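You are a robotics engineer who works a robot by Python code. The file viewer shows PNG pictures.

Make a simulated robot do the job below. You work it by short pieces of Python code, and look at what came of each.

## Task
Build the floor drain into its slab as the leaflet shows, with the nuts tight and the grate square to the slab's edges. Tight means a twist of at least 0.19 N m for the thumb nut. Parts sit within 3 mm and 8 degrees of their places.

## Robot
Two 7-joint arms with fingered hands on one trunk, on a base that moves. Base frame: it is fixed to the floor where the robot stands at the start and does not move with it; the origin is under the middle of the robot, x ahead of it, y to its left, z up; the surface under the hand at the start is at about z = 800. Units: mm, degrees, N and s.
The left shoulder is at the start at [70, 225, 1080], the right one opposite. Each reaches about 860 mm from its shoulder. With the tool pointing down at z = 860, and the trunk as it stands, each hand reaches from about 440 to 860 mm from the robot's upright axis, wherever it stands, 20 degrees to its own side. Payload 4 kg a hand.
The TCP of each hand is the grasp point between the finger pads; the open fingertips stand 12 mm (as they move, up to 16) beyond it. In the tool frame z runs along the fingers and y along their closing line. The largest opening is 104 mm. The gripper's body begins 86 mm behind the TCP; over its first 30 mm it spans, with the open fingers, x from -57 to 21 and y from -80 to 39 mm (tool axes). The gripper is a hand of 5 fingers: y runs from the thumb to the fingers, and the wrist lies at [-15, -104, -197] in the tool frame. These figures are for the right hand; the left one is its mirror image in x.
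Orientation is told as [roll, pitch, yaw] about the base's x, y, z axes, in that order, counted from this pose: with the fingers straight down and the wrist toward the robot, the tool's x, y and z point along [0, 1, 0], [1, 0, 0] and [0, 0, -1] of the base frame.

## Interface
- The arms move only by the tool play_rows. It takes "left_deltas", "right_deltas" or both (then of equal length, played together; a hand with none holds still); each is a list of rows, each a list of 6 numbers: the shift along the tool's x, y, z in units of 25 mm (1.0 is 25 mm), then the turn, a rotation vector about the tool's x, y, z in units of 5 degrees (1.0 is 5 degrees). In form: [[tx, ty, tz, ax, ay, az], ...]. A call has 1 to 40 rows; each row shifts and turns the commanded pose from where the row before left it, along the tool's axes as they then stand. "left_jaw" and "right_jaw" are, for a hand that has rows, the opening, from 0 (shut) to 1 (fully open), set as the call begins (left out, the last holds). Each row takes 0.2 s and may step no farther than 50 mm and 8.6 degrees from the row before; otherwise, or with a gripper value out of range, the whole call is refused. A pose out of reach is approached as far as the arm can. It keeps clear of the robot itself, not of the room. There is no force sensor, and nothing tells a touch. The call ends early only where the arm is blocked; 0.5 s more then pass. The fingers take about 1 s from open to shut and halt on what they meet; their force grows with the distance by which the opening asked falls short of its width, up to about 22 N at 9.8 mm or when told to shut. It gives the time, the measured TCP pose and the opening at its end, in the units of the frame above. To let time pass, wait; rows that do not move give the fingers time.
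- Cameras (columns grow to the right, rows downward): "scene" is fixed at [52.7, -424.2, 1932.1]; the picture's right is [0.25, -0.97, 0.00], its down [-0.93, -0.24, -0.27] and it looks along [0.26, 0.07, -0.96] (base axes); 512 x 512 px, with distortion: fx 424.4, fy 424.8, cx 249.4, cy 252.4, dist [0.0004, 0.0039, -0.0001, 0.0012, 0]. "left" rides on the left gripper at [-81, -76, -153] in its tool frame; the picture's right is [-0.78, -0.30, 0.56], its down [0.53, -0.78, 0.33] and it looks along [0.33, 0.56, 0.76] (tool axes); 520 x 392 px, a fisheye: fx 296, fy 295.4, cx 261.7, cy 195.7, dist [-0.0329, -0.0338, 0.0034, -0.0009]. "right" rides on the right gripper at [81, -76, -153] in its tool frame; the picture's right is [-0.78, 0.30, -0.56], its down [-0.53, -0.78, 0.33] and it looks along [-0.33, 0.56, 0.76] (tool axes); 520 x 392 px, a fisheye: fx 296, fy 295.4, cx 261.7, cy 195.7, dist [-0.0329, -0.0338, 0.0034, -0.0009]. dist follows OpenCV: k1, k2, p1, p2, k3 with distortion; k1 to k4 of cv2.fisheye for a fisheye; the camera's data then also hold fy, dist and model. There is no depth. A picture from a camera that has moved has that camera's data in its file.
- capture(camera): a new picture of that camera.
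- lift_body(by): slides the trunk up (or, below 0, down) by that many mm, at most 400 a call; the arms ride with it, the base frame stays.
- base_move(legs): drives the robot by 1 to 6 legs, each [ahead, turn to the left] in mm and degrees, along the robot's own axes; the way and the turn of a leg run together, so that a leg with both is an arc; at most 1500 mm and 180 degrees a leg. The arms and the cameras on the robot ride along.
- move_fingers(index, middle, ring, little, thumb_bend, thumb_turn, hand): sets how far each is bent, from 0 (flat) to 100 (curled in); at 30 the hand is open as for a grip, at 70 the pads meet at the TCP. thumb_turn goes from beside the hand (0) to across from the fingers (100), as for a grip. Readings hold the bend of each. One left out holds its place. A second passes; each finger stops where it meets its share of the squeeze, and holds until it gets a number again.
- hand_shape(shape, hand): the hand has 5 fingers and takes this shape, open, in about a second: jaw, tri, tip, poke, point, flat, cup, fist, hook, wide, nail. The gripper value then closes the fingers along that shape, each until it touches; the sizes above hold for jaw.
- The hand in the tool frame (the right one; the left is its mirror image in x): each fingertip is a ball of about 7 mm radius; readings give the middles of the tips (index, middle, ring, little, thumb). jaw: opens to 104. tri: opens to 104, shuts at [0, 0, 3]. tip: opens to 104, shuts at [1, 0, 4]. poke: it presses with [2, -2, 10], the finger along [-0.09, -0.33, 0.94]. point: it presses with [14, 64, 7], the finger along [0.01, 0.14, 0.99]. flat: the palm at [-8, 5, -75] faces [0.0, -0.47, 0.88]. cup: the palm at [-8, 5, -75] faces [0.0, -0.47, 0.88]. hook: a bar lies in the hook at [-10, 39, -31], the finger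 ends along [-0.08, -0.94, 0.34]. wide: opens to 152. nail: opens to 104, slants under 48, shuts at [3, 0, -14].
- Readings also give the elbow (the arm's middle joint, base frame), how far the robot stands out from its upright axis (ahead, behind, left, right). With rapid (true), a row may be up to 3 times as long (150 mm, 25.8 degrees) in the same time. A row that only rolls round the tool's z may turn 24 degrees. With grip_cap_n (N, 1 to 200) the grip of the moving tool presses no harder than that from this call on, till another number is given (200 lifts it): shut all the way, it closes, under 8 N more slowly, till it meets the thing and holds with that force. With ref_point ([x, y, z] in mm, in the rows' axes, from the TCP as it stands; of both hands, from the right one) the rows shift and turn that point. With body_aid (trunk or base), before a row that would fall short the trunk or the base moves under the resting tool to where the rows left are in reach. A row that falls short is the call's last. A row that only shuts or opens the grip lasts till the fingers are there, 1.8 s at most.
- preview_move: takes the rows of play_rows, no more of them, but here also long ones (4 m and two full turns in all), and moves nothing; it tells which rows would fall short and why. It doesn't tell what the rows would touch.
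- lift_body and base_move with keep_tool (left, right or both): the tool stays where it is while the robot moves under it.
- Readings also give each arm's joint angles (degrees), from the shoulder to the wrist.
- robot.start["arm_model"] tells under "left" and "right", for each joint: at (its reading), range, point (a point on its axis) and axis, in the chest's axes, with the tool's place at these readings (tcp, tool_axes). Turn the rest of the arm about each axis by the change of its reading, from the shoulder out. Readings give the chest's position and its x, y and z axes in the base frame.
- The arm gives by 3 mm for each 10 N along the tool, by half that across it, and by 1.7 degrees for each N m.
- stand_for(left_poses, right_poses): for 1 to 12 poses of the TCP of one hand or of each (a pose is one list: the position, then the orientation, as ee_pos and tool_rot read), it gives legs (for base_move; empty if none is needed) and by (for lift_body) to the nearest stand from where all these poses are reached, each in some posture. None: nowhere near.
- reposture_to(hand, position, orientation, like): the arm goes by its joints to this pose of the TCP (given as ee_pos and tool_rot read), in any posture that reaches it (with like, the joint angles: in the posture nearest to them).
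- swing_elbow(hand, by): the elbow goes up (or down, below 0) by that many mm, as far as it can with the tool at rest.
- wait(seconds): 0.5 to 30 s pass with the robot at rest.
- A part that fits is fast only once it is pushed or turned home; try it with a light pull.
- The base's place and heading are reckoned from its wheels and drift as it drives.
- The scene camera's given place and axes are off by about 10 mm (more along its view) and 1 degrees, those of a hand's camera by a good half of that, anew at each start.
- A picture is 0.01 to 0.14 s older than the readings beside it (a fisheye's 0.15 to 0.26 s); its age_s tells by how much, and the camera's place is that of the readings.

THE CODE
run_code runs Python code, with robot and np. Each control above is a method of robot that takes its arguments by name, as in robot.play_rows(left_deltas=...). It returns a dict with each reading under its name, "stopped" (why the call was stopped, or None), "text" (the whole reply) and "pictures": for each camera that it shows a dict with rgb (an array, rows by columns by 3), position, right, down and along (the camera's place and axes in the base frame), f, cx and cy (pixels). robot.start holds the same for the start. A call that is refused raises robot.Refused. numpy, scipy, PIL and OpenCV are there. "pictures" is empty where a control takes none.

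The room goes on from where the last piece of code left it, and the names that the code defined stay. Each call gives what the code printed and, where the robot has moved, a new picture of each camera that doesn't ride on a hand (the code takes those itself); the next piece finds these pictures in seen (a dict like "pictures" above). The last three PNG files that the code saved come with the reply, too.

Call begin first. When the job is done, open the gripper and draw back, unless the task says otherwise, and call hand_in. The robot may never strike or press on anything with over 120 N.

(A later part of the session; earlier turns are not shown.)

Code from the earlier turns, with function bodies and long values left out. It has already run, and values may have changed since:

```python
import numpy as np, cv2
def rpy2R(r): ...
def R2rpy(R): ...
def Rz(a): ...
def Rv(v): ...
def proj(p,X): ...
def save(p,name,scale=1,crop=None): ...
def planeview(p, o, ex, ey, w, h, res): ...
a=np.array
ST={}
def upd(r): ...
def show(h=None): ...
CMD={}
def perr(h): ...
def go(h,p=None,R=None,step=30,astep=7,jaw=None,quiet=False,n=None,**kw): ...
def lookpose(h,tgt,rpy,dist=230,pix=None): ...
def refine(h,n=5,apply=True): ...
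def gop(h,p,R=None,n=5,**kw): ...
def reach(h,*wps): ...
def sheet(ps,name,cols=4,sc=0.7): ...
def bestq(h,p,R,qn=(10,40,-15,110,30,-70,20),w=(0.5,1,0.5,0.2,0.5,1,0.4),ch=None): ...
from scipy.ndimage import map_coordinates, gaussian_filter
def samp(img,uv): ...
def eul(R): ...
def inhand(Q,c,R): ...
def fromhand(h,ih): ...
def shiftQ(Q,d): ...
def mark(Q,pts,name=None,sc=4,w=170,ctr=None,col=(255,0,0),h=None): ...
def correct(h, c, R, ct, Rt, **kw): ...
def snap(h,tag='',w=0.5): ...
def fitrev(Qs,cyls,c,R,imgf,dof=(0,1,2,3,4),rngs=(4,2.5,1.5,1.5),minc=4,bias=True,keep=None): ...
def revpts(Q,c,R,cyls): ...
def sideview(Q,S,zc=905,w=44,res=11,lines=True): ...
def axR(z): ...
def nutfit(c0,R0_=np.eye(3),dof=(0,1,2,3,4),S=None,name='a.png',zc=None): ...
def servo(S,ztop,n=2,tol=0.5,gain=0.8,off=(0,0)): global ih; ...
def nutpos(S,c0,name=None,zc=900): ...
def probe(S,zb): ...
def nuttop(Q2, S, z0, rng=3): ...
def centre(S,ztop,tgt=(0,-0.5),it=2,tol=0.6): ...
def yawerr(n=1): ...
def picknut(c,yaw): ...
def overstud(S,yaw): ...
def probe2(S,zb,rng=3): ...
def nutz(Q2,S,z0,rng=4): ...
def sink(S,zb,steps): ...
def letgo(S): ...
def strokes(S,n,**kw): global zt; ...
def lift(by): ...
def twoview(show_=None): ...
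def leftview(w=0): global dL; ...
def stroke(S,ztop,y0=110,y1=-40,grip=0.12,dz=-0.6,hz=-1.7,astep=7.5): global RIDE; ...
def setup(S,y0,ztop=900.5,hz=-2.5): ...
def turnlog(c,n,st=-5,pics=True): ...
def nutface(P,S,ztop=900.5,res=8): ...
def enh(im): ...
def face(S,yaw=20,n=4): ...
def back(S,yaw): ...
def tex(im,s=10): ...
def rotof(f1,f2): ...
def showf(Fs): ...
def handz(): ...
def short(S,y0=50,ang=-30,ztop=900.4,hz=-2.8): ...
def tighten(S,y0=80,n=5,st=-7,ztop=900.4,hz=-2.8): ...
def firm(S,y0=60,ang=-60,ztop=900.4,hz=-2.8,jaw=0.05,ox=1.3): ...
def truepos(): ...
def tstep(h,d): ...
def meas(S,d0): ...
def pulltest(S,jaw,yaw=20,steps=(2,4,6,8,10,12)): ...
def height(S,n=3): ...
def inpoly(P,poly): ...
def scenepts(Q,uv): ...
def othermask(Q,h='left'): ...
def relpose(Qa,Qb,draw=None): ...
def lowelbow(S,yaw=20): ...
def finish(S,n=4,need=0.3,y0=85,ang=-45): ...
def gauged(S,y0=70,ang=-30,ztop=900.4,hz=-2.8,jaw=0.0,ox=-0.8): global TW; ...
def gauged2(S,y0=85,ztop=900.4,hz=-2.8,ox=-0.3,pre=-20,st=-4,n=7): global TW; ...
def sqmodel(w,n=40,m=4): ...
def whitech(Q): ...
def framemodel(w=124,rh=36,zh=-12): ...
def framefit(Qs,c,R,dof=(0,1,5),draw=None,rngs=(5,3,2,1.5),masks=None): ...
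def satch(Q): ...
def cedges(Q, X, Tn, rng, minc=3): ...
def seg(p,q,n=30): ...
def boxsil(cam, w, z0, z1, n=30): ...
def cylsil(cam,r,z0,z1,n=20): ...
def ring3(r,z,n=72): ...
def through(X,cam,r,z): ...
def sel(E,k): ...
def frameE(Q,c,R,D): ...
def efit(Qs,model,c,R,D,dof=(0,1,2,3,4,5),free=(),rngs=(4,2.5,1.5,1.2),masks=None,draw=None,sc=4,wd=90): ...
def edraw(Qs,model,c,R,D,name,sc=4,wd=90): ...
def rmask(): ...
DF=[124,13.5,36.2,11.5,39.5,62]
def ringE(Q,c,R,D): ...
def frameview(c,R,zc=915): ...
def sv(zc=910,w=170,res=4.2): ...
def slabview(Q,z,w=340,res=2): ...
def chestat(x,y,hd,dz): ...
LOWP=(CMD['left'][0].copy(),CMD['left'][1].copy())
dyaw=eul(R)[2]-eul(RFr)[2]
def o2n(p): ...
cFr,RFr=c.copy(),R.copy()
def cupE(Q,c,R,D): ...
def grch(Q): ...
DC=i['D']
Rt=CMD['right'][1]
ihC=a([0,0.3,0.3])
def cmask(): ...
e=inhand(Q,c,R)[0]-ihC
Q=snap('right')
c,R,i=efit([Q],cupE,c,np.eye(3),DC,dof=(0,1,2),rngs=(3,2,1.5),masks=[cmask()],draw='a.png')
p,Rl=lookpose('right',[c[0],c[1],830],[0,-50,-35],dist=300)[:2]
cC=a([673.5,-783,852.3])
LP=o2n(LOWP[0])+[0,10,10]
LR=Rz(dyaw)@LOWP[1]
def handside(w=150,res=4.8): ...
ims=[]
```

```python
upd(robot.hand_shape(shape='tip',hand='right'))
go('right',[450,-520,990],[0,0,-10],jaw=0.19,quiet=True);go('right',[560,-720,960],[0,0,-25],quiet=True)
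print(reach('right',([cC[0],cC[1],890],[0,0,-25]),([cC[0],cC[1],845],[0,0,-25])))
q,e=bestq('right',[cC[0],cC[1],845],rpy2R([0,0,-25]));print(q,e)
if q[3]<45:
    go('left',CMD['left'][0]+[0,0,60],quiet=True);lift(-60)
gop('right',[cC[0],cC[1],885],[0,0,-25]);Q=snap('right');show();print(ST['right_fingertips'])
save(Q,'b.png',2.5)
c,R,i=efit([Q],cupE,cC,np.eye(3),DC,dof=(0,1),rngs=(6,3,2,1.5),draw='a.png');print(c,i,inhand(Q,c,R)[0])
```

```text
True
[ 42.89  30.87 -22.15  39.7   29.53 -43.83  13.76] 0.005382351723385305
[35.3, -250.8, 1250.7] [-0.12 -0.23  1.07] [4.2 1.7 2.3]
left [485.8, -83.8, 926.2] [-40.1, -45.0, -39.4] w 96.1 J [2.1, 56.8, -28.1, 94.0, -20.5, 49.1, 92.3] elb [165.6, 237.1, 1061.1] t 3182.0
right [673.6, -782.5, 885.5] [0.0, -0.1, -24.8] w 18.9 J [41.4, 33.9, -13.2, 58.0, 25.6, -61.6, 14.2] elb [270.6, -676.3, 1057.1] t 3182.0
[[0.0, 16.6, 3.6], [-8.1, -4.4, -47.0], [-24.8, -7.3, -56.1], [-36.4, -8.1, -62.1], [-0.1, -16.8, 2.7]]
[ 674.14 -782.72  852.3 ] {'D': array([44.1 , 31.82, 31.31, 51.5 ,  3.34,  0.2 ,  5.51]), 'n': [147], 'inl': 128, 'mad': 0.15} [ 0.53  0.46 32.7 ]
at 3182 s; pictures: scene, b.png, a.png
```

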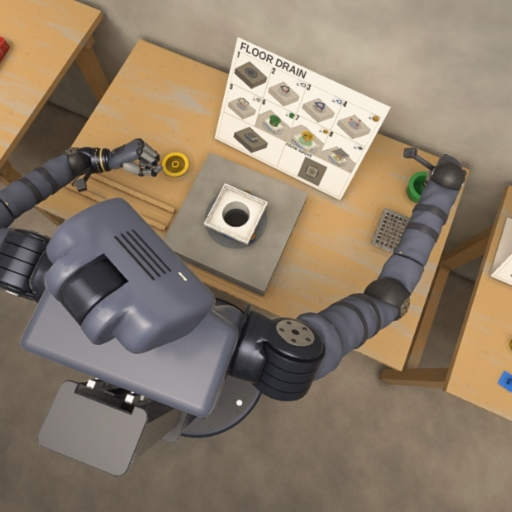

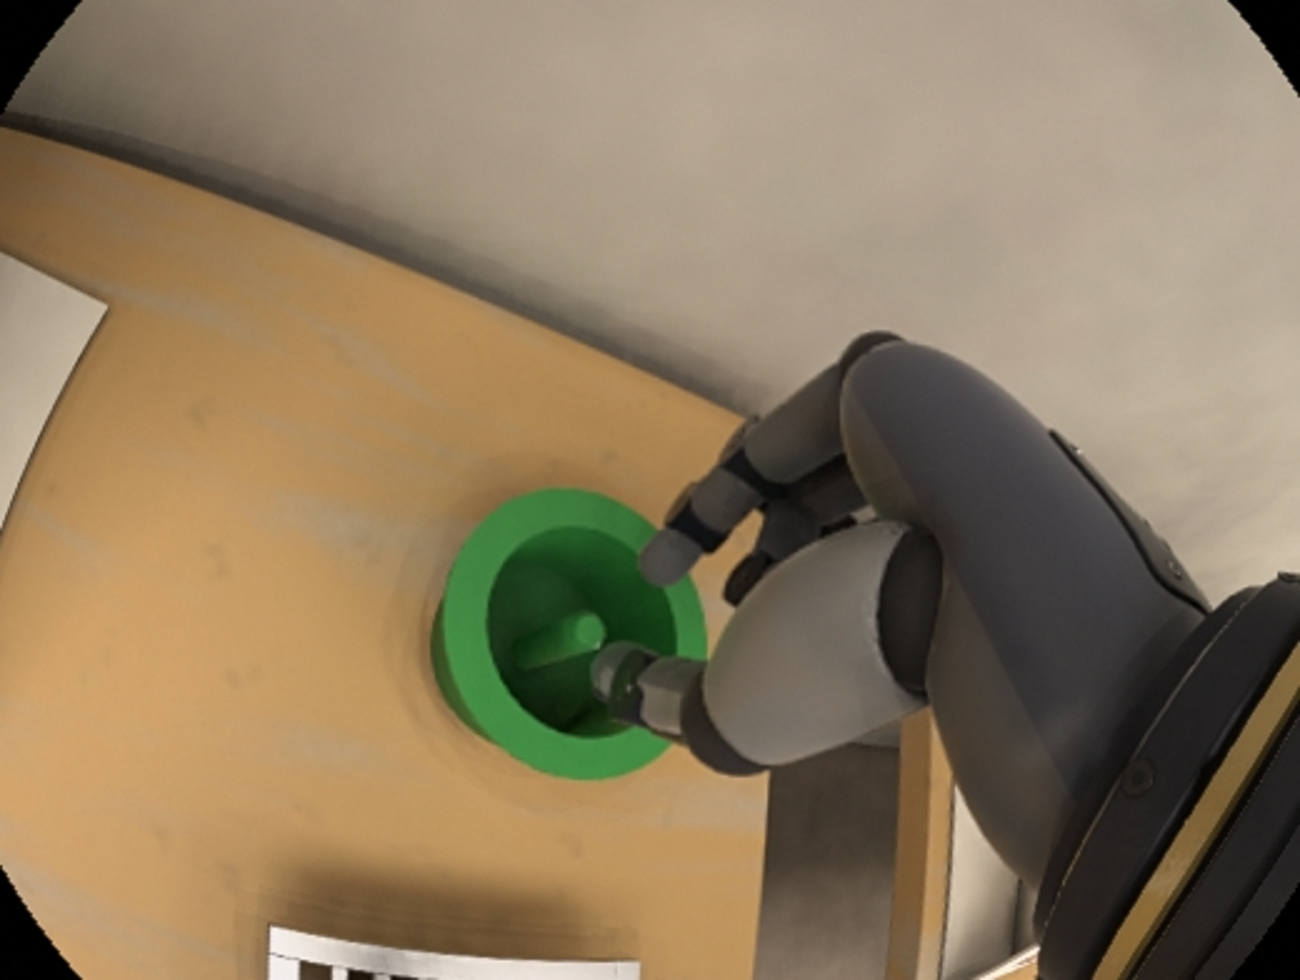

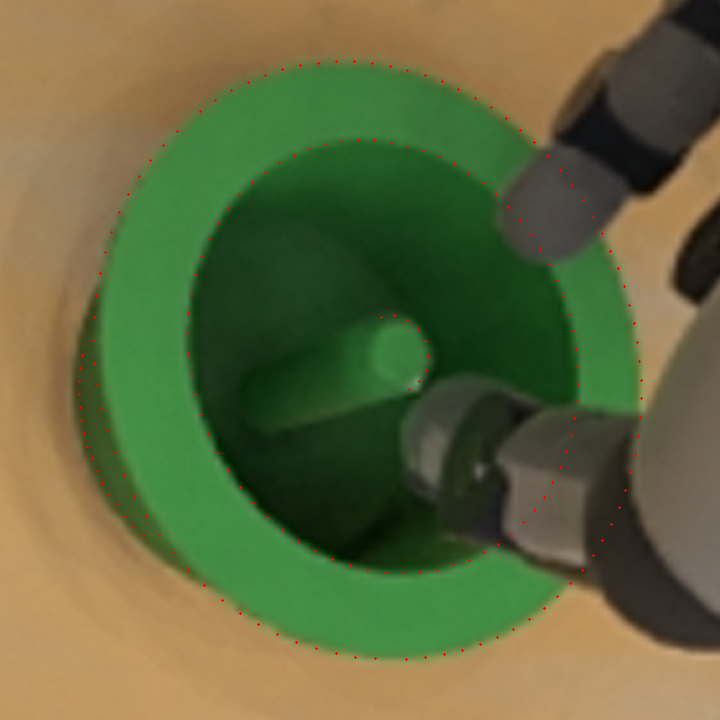

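```python
def tmask():
    m=np.zeros((392,520),np.uint8)
    cv2.fillPoly(m,[a([(252,222),(270,190),(300,160),(345,128),(520,200),(520,392),(400,392),(335,312),(295,315),(265,297),(240,292),(232,268),(245,254),(280,258),(285,240),(262,237)])],1);return m
cC=c.copy();Rt=CMD['right'][1];ihC=a([0.5,0.5,-6.5])
def cupfit(c,R=np.eye(3),dof=(0,1,2),draw=None,rngs=(5,3,2,1.5)):
    Q=snap('right');c,R,i=efit([Q],cupE,c,R,DC,dof=dof,rngs=rngs,masks=[tmask()],draw=draw);ih=inhand(Q,c,R);print(c,eul(R),i['inl'],i['mad'],'in hand',ih[0],'w',ST['right_grip_width']);return Q,c,R,ih
go('right',cC-Rt@a([0.5,0.5,13]),step=5,quiet=True);refine('right',4)
Q,c,R,ih=cupfit(cC)
go('right',CMD['right'][0]+Rt@(ih[0]-a([0.5,0.5,3])),step=3,quiet=True)
Q,c,R,ih=cupfit(c)
go('right',CMD['right'][0]+Rt@(ih[0]-ihC),step=3,quiet=True)
Q,c,R,ih=cupfit(c,draw='a.png');show('right')
```

```text
[ 673.79 -783.02  850.57] [0. 0. 0.] 92 0.07 in hand [ 1.   -0.03 15.5 ] w 18.9
[ 674.08 -783.97  851.76] [0. 0. 0.] 72 0.13 in hand [-0.24  1.18  1.82] w 18.9
[ 673.89 -784.16  851.62] [0. 0. 0.] 69 0.14 in hand [ 0.25  0.42 -6.36] w 18.9
right [674.0, -783.5, 844.4] [0.0, -0.1, -24.8] w 18.9 J [40.7, 31.9, -13.5, 52.1, 25.0, -55.4, 13.0] elb [274.5, -663.1, 1047.1] t 3189.7
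at 3190 s; pictures: scene, a.png
```

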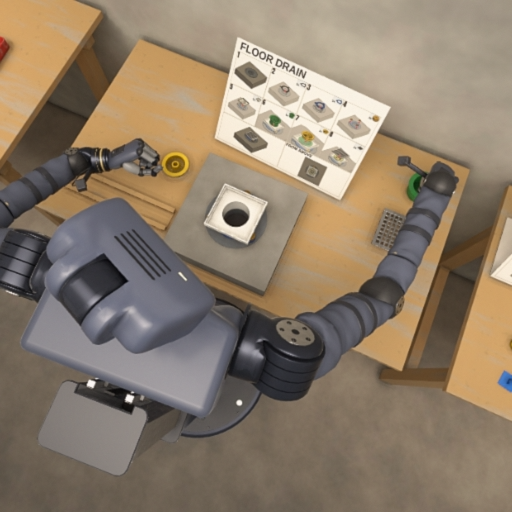

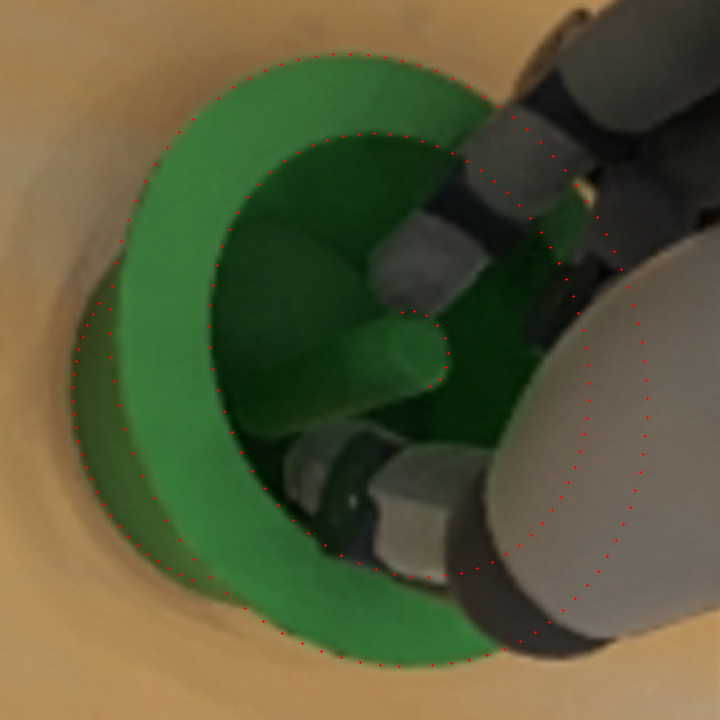

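```python
go('right',jaw=0.05,n=6,quiet=True,grip_cap_n=10);upd(robot.wait(seconds=1));print(ST['right_fingertips'])
Q,c,R,ih=cupfit(c,dof=(0,1,2,3,4))
go('right',CMD['right'][0]+[0,0,12],step=3,quiet=True)
Q,c,R,ih=cupfit(*fromhand('right',ih),dof=(0,1,2,3,4),rngs=(8,5,3,2,1.5))
upd(robot.wait(seconds=5))
Q,c,R,ih=cupfit(c,R,dof=(0,1,2,3,4),draw='a.png');print(ST['right_fingertips'])
```

```text
[[1.0, 10.8, 3.6], [-7.9, -1.9, -58.7], [-25.0, -4.7, -65.0], [-37.5, -5.7, -70.6], [-0.4, -11.0, 2.3]]
[ 672.96 -783.61  852.58] [1.11 1.18 0.01] 84 0.2 in hand [ 0.36 -0.65 -7.33] w 10.5
[ 673.54 -783.37  864.2 ] [1.86 1.52 0.02] 85 0.15 in hand [ 0.82 -0.23 -6.94] w 9.9
[ 673.64 -783.4   864.17] [2.01 1.89 0.02] 87 0.17 in hand [ 0.83 -0.12 -6.92] w 9.6
[[0.2, 10.7, 3.5], [-7.9, -1.9, -58.7], [-25.0, -4.7, -65.0], [-37.5, -5.7, -70.6], [1.4, -9.8, 3.1]]
at 3200 s; pictures: scene, a.png
```

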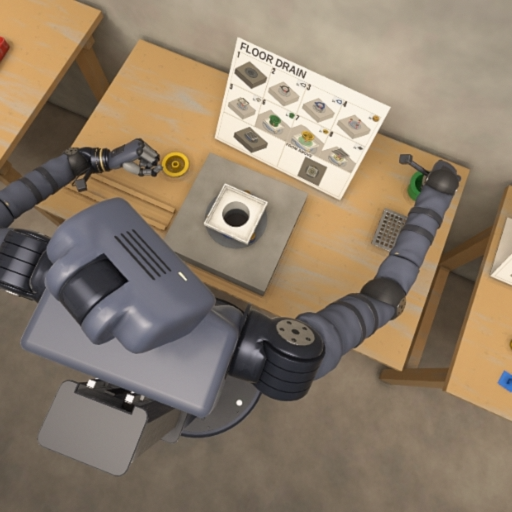

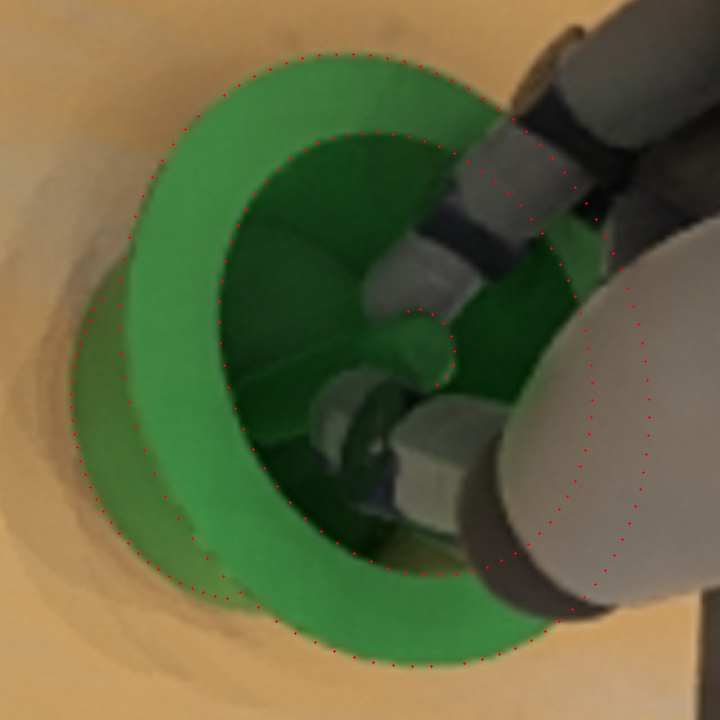

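```python
ihC=ih
print(reach('right',([650,-775,910],[0,0,-25]),([520,-720,950],[0,0,-15]),([440,-560,990],[0,0,5]),([428,-298,985],[0,0,25])))
go('right',[650,-775,910],step=12,quiet=True);go('right',[520,-720,950],[0,0,-15],step=15,astep=3,quiet=True)
Q,c,R,ih=cupfit(*fromhand('right',ihC),dof=(0,1,2,3,4));assert np.linalg.norm(ih[0]-ihC[0])<2.5
go('right',[440,-560,990],[0,0,5],step=15,astep=3,quiet=True);go('right',[cFr[0],cFr[1],985],[0,0,25],step=15,astep=3,quiet=True);refine('right',4)
Q,c,R,ih=cupfit(*fromhand('right',ih),dof=(0,1,2,3,4));ihC=ih;show('right')
QL=snap('left');save(Q,'a.png',2.5);save(QL,'b.png',4,crop=(270,20,520,270))
```

```text
True
[ 519.32 -719.36  957.27] [3.8  1.77 9.88] 70 0.27 in hand [ 0.44 -0.82 -7.27] w 10.6
[ 428.14 -297.25  991.04] [ 1.23 -0.65 49.54] 82 0.24 in hand [-0.07 -1.7  -6.96] w 10.0
right [429.3, -296.0, 983.7] [0.1, 0.2, 24.7] w 10.0 J [30.0, 16.1, -47.3, 133.3, 20.1, -104.8, 33.5] elb [255.2, -568.3, 979.1] t 3215.9
at 3216 s; pictures: scene, a.png, b.png
```

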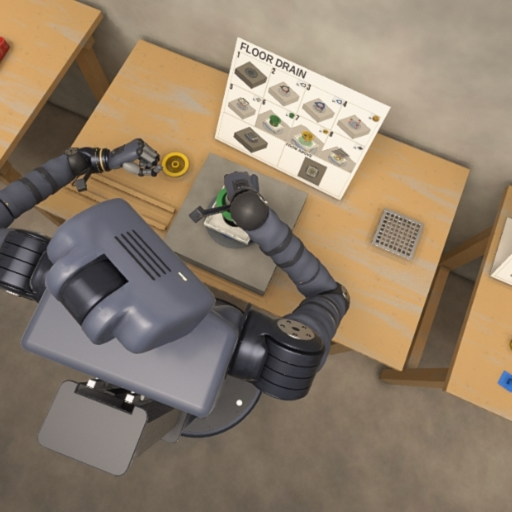

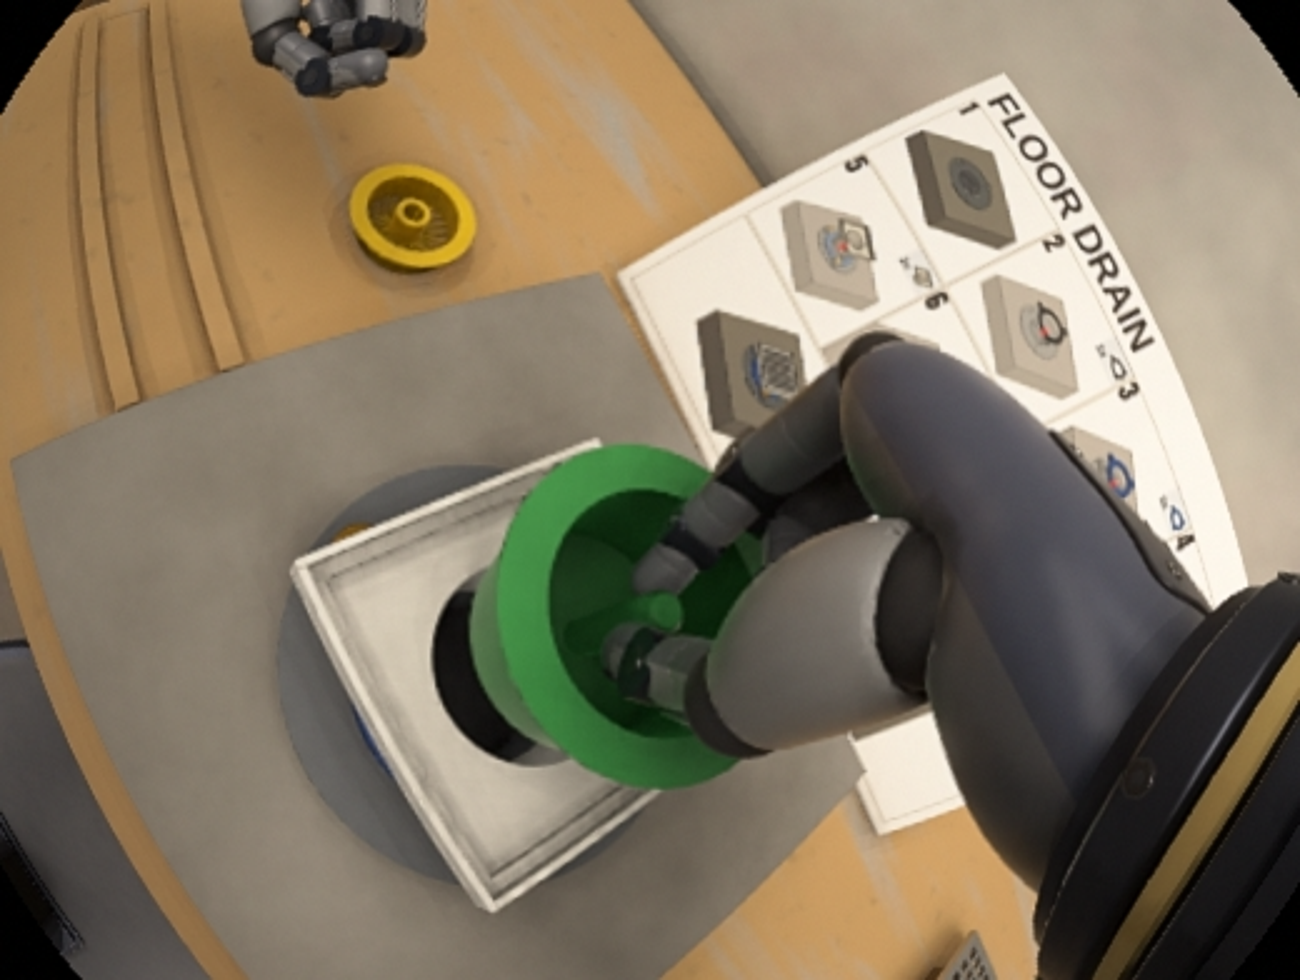

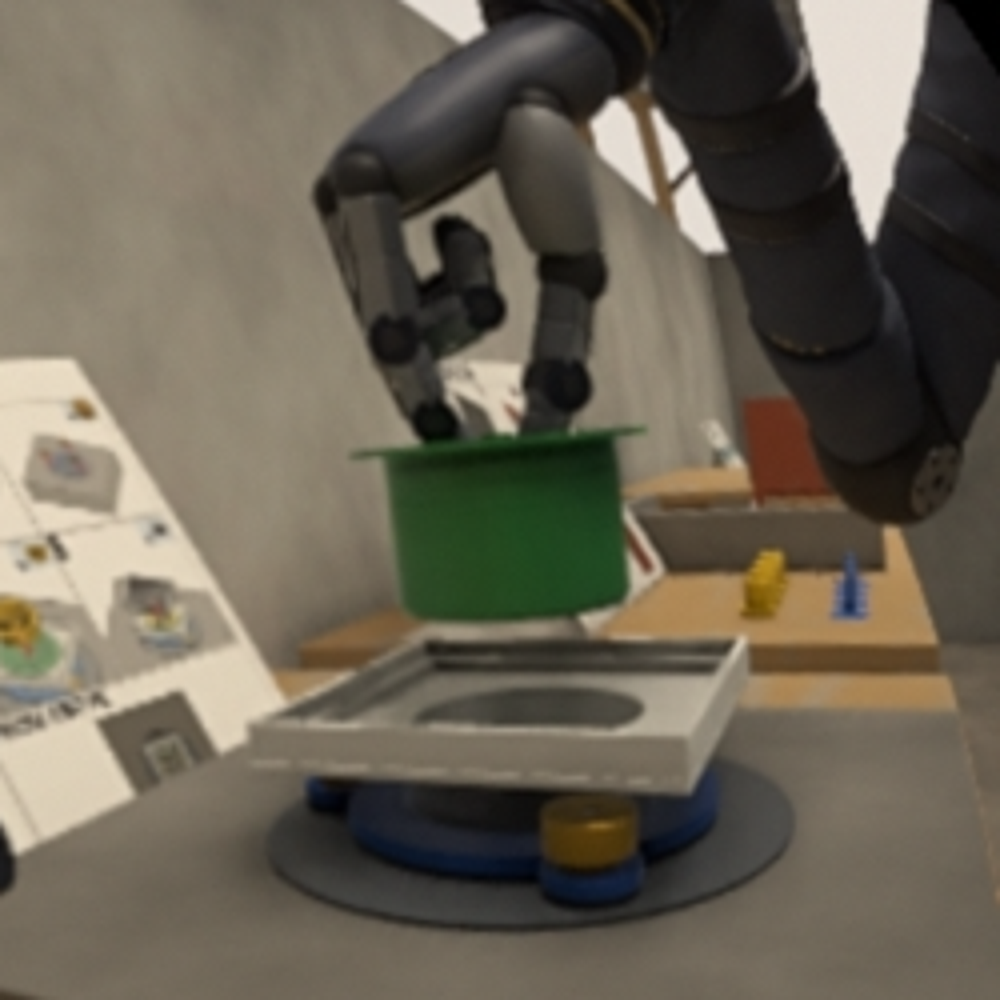

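```python
pL=CMD['left'][0].copy();lift(70);go('left',pL+[0,0,10],quiet=True);refine('left',4)
go('right',[cFr[0],cFr[1],972],step=12,quiet=True);refine('right',4)
def frameT(Q,c,R,D):
    w,hh,rh,zh,rp,L=D;cam=R.T@(Q['position']-c);E=boxsil(cam,w,0,-hh);e=ring3(rh,-zh)
    t=(0-e[0][:,2])/(cam[2]-e[0][:,2]);P=e[0]+t[:,None]*(cam-e[0]);E.append(sel(e,np.abs(P[:,:2]).max(1)<w/2-4))
    return np.vstack([e[0] for e in E]),np.vstack([e[1] for e in E])
def colmask(Q,col):
    r=Q['rgb'].astype(float)
    m=(r[...,1]>r[...,0]*1.15+3) if col=='g' else (r[...,2]<r[...,0]*0.42)
    return cv2.dilate(m.astype(np.uint8),np.ones((7,7),np.uint8))
def refframe(Q,mask=None,dof=(0,1,2),rngs=(4,2.5,1.5,1.2),draw=None):
    c,R,i=efit([Q],frameT,cFr,RFr,DF,dof=dof,masks=[mask],rngs=rngs,draw=draw);print('  frame seen at',c-cFr,i['n'],i['inl'],i['mad']);return shiftQ(Q,c-cFr)
def both(ih,col='g',zc=935):
    Q=snap('right');Q=refframe(Q,tmask()|colmask(Q,col),dof=(0,1))
    QL=snap('left',w=0);QL=refframe(QL,colmask(QL,col),dof=(0,2))
    return Q,QL
Q,QL=both(ihC)
c,R=fromhand('right',ihC);c,R,i=efit([Q],cupE,c,R,DC,dof=(0,1,2,3,4),masks=[tmask()]);print(c-cFr,eul(R),i['inl'],'bottom',c+R@[0,0,-52]-cFr)
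s=sideview(QL,cFr,935,160,7);H=s.shape[0]//2
for x in (-36.4,36.4): s[::3,int(H+x*7)]=(255,0,255)
save(s,'b.png');edraw([Q,QL],frameT,cFr,RFr,DF,'a.png');show('right')
```

```text
[35.4, -250.9, 1319.0] [-1.02  0.37 -1.33] [-0.82 -1.32 -0.78]
  frame seen at [-1.2  -0.82  0.  ] [106] 87 0.22
  frame seen at [-1.69  0.    0.34] [112] 94 0.26
[-0.13  2.05 60.56] [ 1.72 -0.82 49.54] 74 bottom [-0.83  3.63  8.59]
right [427.7, -296.3, 973.9] [0.1, 0.2, 24.7] w 12.2 J [20.8, 21.2, -51.2, 127.7, 12.8, -89.4, 32.1] elb [201.3, -596.4, 1031.6] t 3228.1
at 3228 s; pictures: scene, b.png, a.png
```

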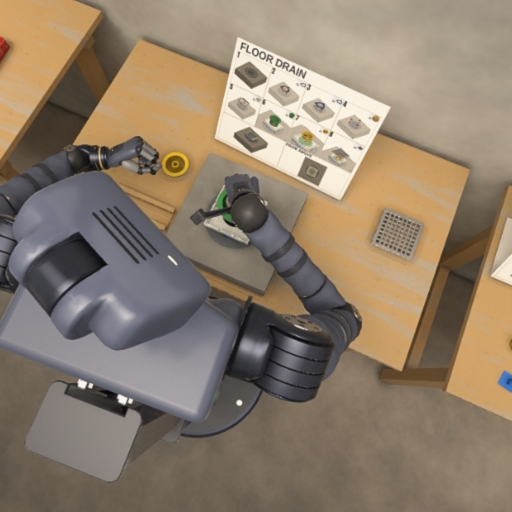

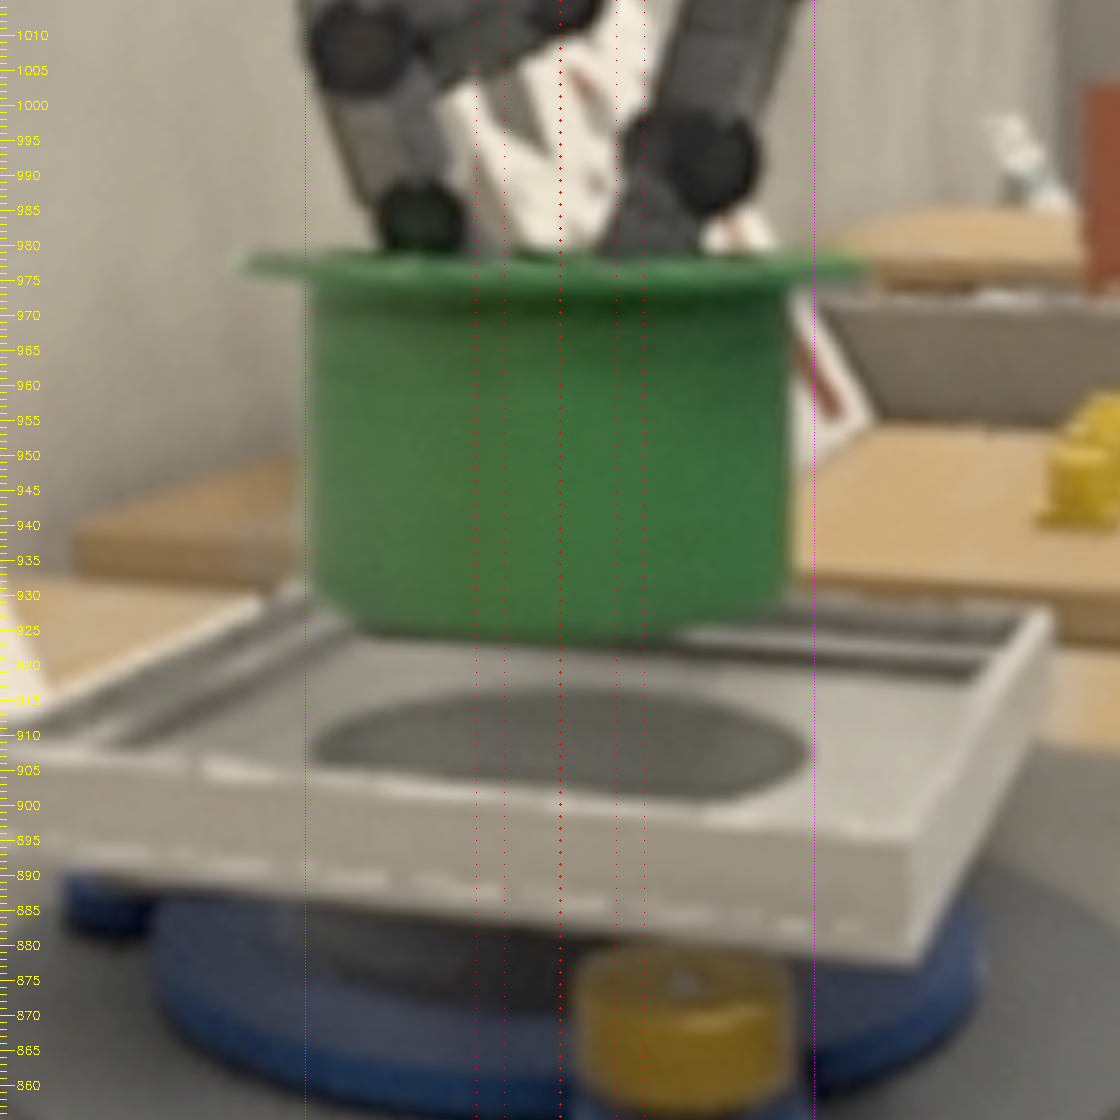

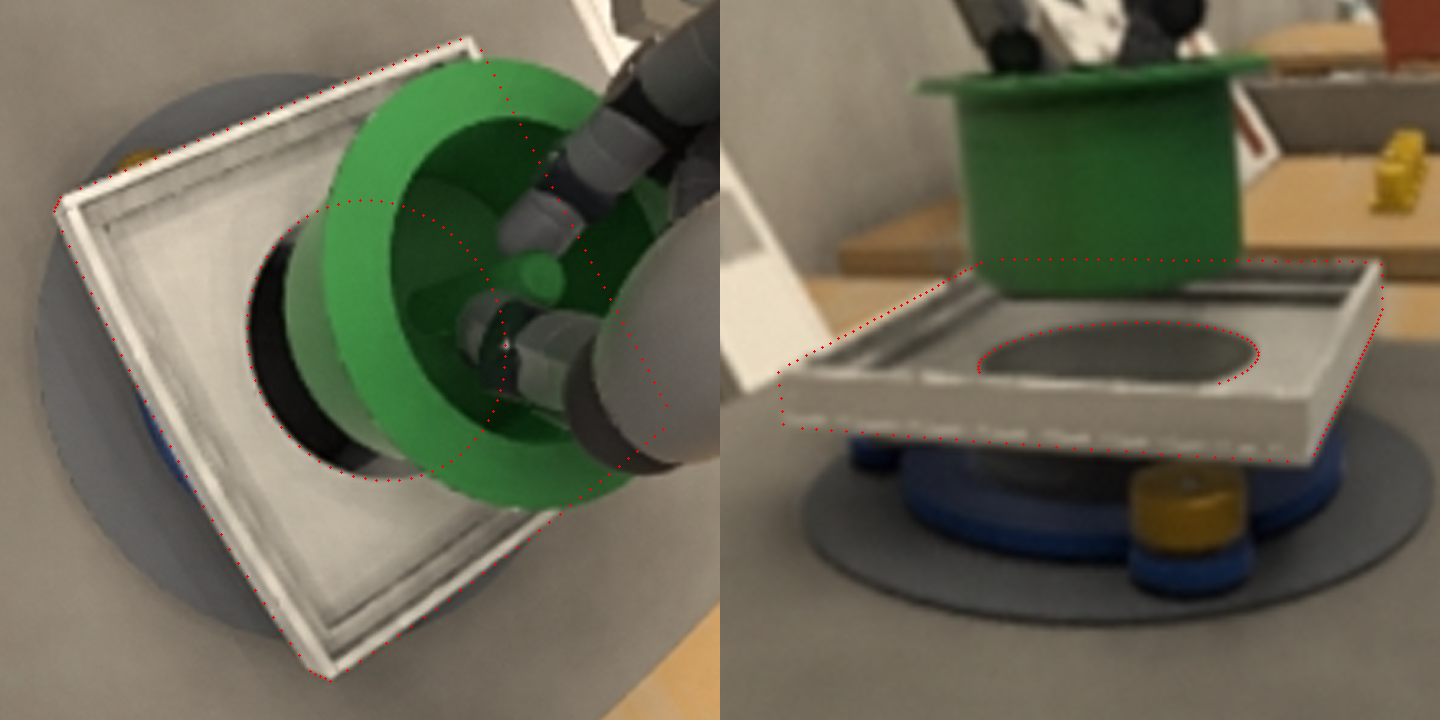

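```python
DC=a([44.1,31.9,34.5,47.5,2,0.2,5.3])
def cupE2(Q,c,R,D):
    cam=R.T@(Q['position']-c)
    if cam[2]>100: return cupE(Q,c,R,D)
    ro,ri,rb,H,t,zp,rp=D;E=cylsil(cam,rb,-8,-H+1);e=ring3(rb,-H);E.append(sel(e,(e[0][:,:2]@cam[:2])>rb*np.hypot(*cam[:2])*0.3))
    e=ring3(ro,0);E.append(sel(e,((e[0][:,:2]@cam[:2])<0)&(np.abs(np.cross(e[0],cam*[1,1,0])[:,2])>30*np.hypot(*cam[:2]))))
    X,Tn=np.vstack([e[0] for e in E]),np.vstack([e[1] for e in E]);k=(c+X@R.T)[:,2]>909
    return X[k],Tn[k]
c,R,i=efit([Q,QL],cupE2,c,R,DC,dof=(0,1,2,3,4),masks=[tmask(),None],draw='c.png');print(c-cFr,eul(R),i,'bottom',c+R@[0,0,-47.5]-cFr)
Rl=Rv(np.degrees(np.cross(R[:,2],[0,0,1])))@R
correct('right',c,R,[cFr[0],cFr[1],907.8+47.5+4],Rl,step=5,quiet=True)
Q,QL=both(ihC)
c,R,i=efit([Q,QL],cupE2,[cFr[0],cFr[1],959.3],Rl,DC,dof=(0,1,2,3,4),masks=[tmask(),None],draw='a.png');print(c-cFr,eul(R),i,'bottom',c+R@[0,0,-47.5]-cFr)
s=sideview(QL,cFr,925,130,7);H=s.shape[0]//2
for x in (-36.4,36.4): s[::3,int(H+x*7)]=(255,0,255)
save(s,'b.png')
```

```text
[ 1.31  1.96 58.83] [ 0.32 -0.35 49.56] {'D': array([44.1, 31.9, 34.5, 47.5,  2. ,  0.2,  5.3]), 'n': [90, 64], 'inl': 135, 'mad': 0.28} bottom [ 1.3   2.36 11.33]
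  frame seen at [-1.18 -1.34  0.  ] [87] 84 0.1
  frame seen at [-1.52  0.   -0.21] [65] 61 0.09
[-0.71  0.57 40.34] [ 1.74 -1.38 49.54] {'D': array([44.1, 31.9, 34.5, 47.5,  2. ,  0.2,  5.3]), 'n': [89, 60], 'inl': 131, 'mad': 0.23} bottom [-1.07  2.38 -7.12]
at 3230 s; pictures: scene, c.png, a.png, b.png
```

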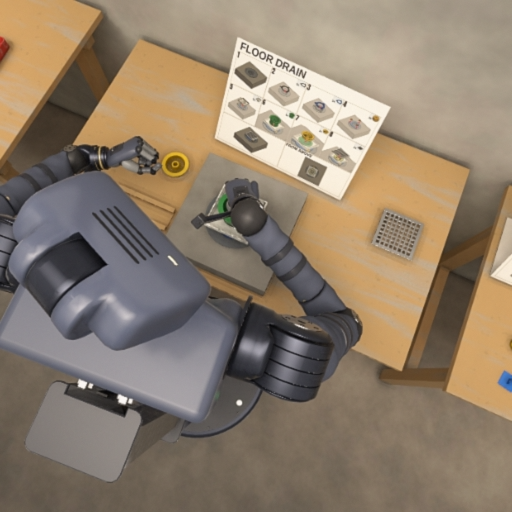

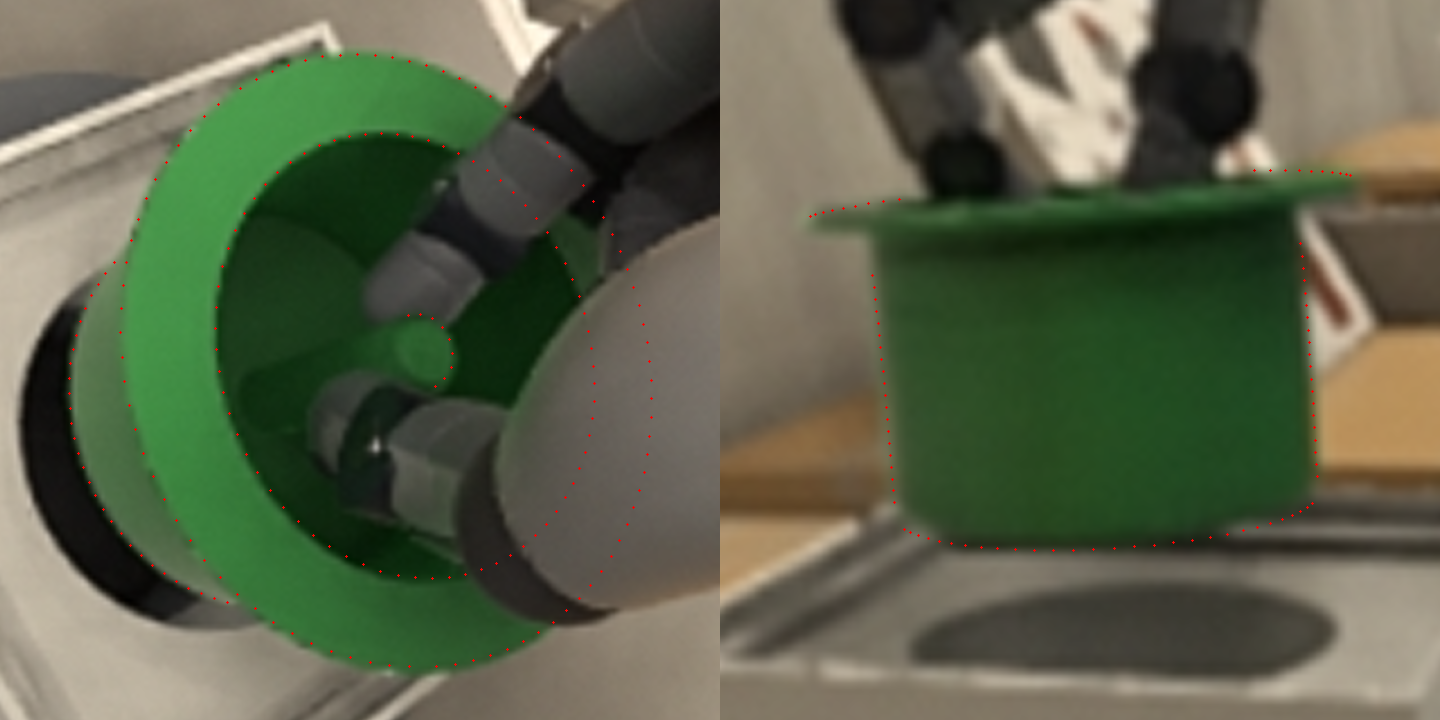

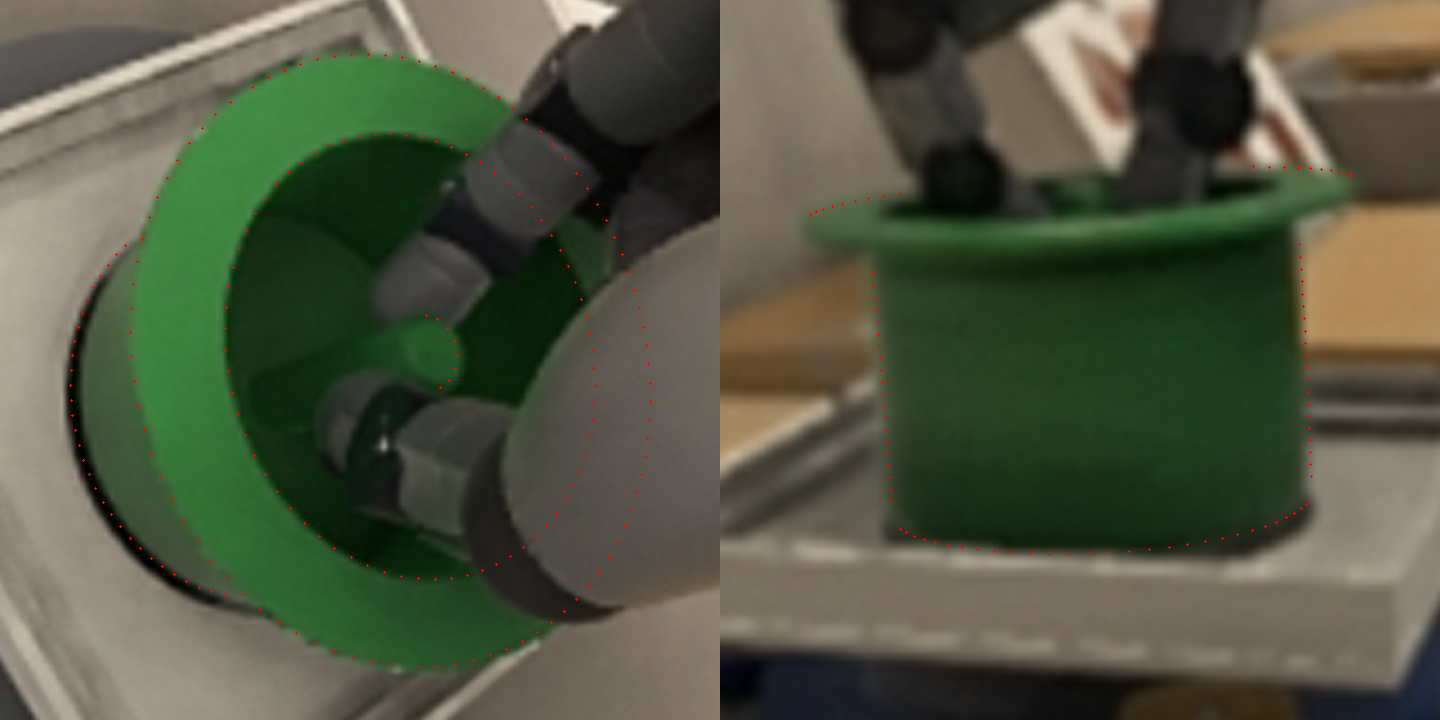

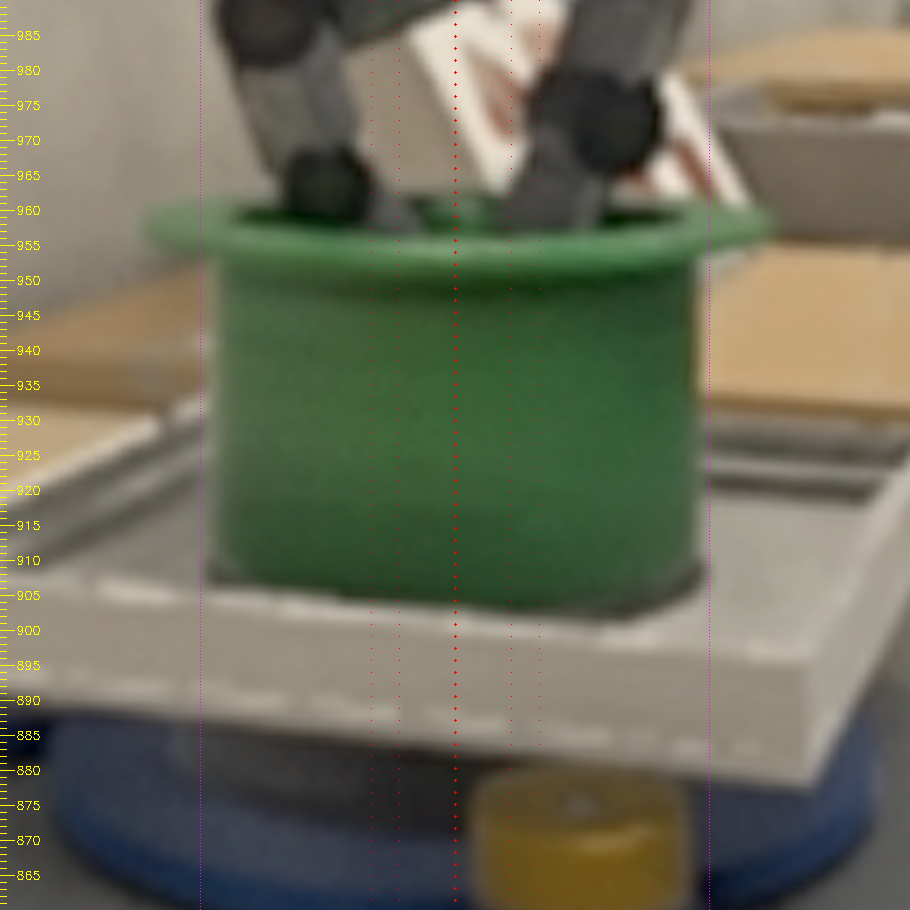

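```python
def cupT(Q,c,R,D):
    E=[ring3(D[0],0,90),ring3(D[1],0,72)];return np.vstack([e[0] for e in E]),np.vstack([e[1] for e in E])
def cupih(ih):
    Q=snap('right');c,R,i=efit([Q],cupT,*fromhand('right',ih),DC,dof=(0,1,2,3,4),masks=[tmask()]);ih=inhand(Q,c,R);print((c-cFr),eul(R)[:2],i['inl'],'in hand',ih[0],'perr',perr('right')[0]);return Q,ih
Q,ih0=cupih(ihC);ims=[]
for dv in ([0,-0.5,-4],[0,0,-4],[0,0,-8],[0,0,-12],[0,0,-12],[0,0,-6]):
    go('right',CMD['right'][0]+dv,step=2,quiet=True);Q,ih=cupih(ih0);ims.append(sideview(snap('left',w=0),cFr+[-1.5,0,0],925,120,4))
    if np.linalg.norm(ih[0]-ih0[0])>1.8 or np.degrees(np.arccos(np.clip(ih[1][:,2]@ih0[1][:,2],-1,1)))>4: print('shifted');break
sheet(ims,'a.png',3,1);save(Q,'b.png',2)
```

```text
[-4.53  0.03 46.51] [1.66 4.9 ] 60 in hand [  1.7   -2.51 -11.96] perr [ 0.61 -0.29  0.25]
[-2.07 -0.81 39.08] [0.68 4.2 ] 59 in hand [ 0.37 -0.4  -8.53] perr [-0.29  0.81  0.55]
shifted
at 3232 s; pictures: scene, a.png, b.png
```

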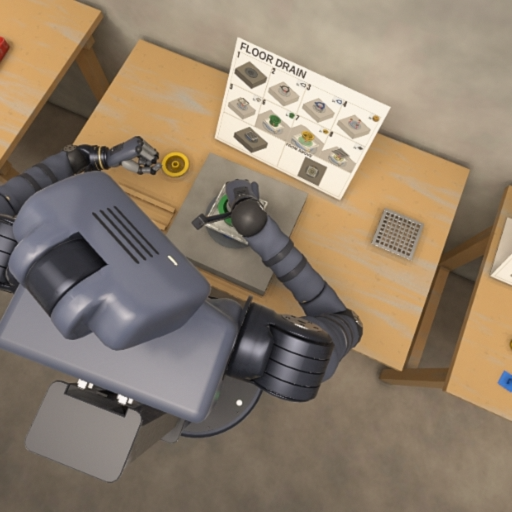

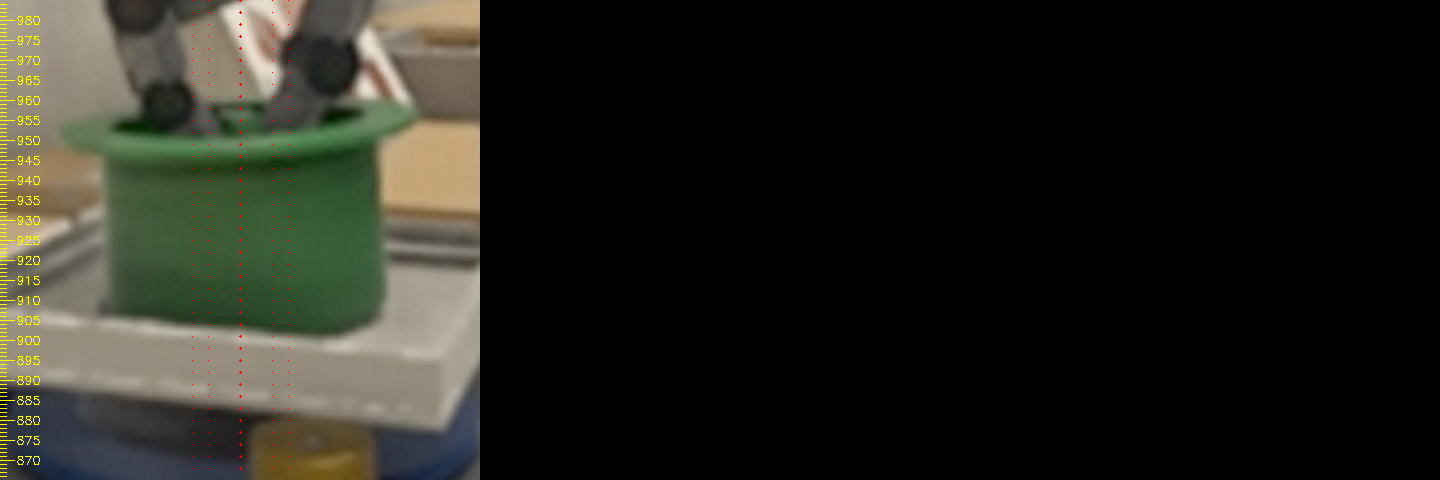

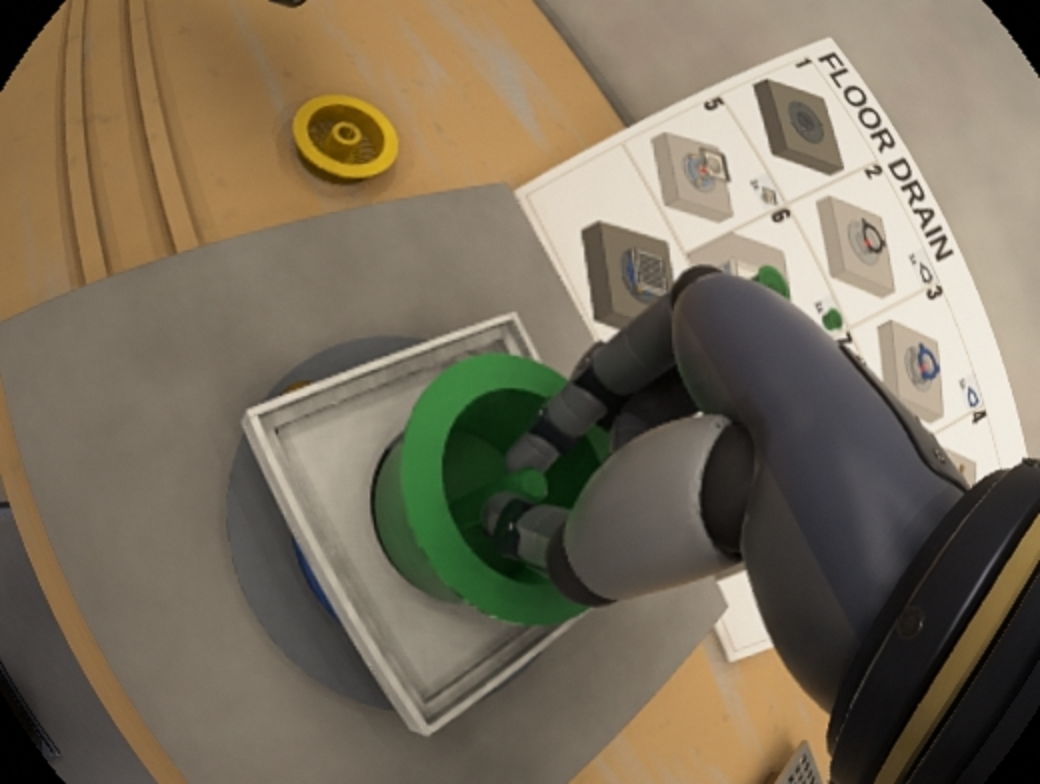

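```python
go('right',CMD['right'][0]+[0,0,4],step=2,quiet=True)
def greenness(Q):
    r=gaussian_filter(Q['rgb'].astype(float),(0.4,0.4,0));return -200*(r[...,1]-0.5*(r[...,0]+r[...,2]))/(r.sum(-1)/3+25)
CY=[(44.1,0,44.1,-2),(34.5,-2,34.5,-47.5)]
def cupsil(Q,QL,c,R,draw='a.png'):
    def keep(qi,X,Xw):
        if qi==0: return samp(tmask(),proj(Q,Xw))<0.1
        u=proj(QL,Xw);return ((X[:,2]<-3)&(Xw[:,2]>908)&(np.abs(np.cross(X,(QL['position']-c)*[1,1,0])[:,2])>20*350))|((X[:,2]>=-3)&(np.abs(np.cross(X,(QL['position']-c)*[1,1,0])[:,2])>33*350))
    c,R,i=fitrev([Q,QL],CY,c,R,greenness,keep=keep,minc=2,rngs=(4,2.5,1.5,1.5))
    print('top',c-cFr,eul(R)[:2],i,'bottom',c+R@[0,0,-47.5]-cFr)
    if draw: save(np.hstack([mark(Q,revpts(Q,c,R,CY),None,4,180),mark(QL,revpts(QL,c,R,CY),None,7,103)[:720,:720]]),draw)
    return c,R
Q,QL=both(ihC)
c,R=cupsil(Q,QL,a([cFr[0],cFr[1],959.]),np.eye(3),None)
save(mark(Q,revpts(Q,c,R,CY),None,6,150),'a.png')
s=sideview(QL,cFr,925,130,7);H=s.shape[0]//2
for x in (-36.4,36.4): s[::3,int(H+x*7)]=(255,0,255)
save(s,'b.png')
```

```text
frame seen at [-1.38 -1.17  0.  ] [88] 86 0.12
  frame seen at [-1.47  0.   -0.23] [67] 63 0.09
top [ 1.08  0.03 40.  ] [-0.39  3.85] {'n': [178, 81], 'inl': 213, 'mad': 0.2, 'b': array([ 0.47, -0.79])} bottom [-2.1 -0.3 -7.4]
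at 3233 s; pictures: scene, a.png, b.png
```

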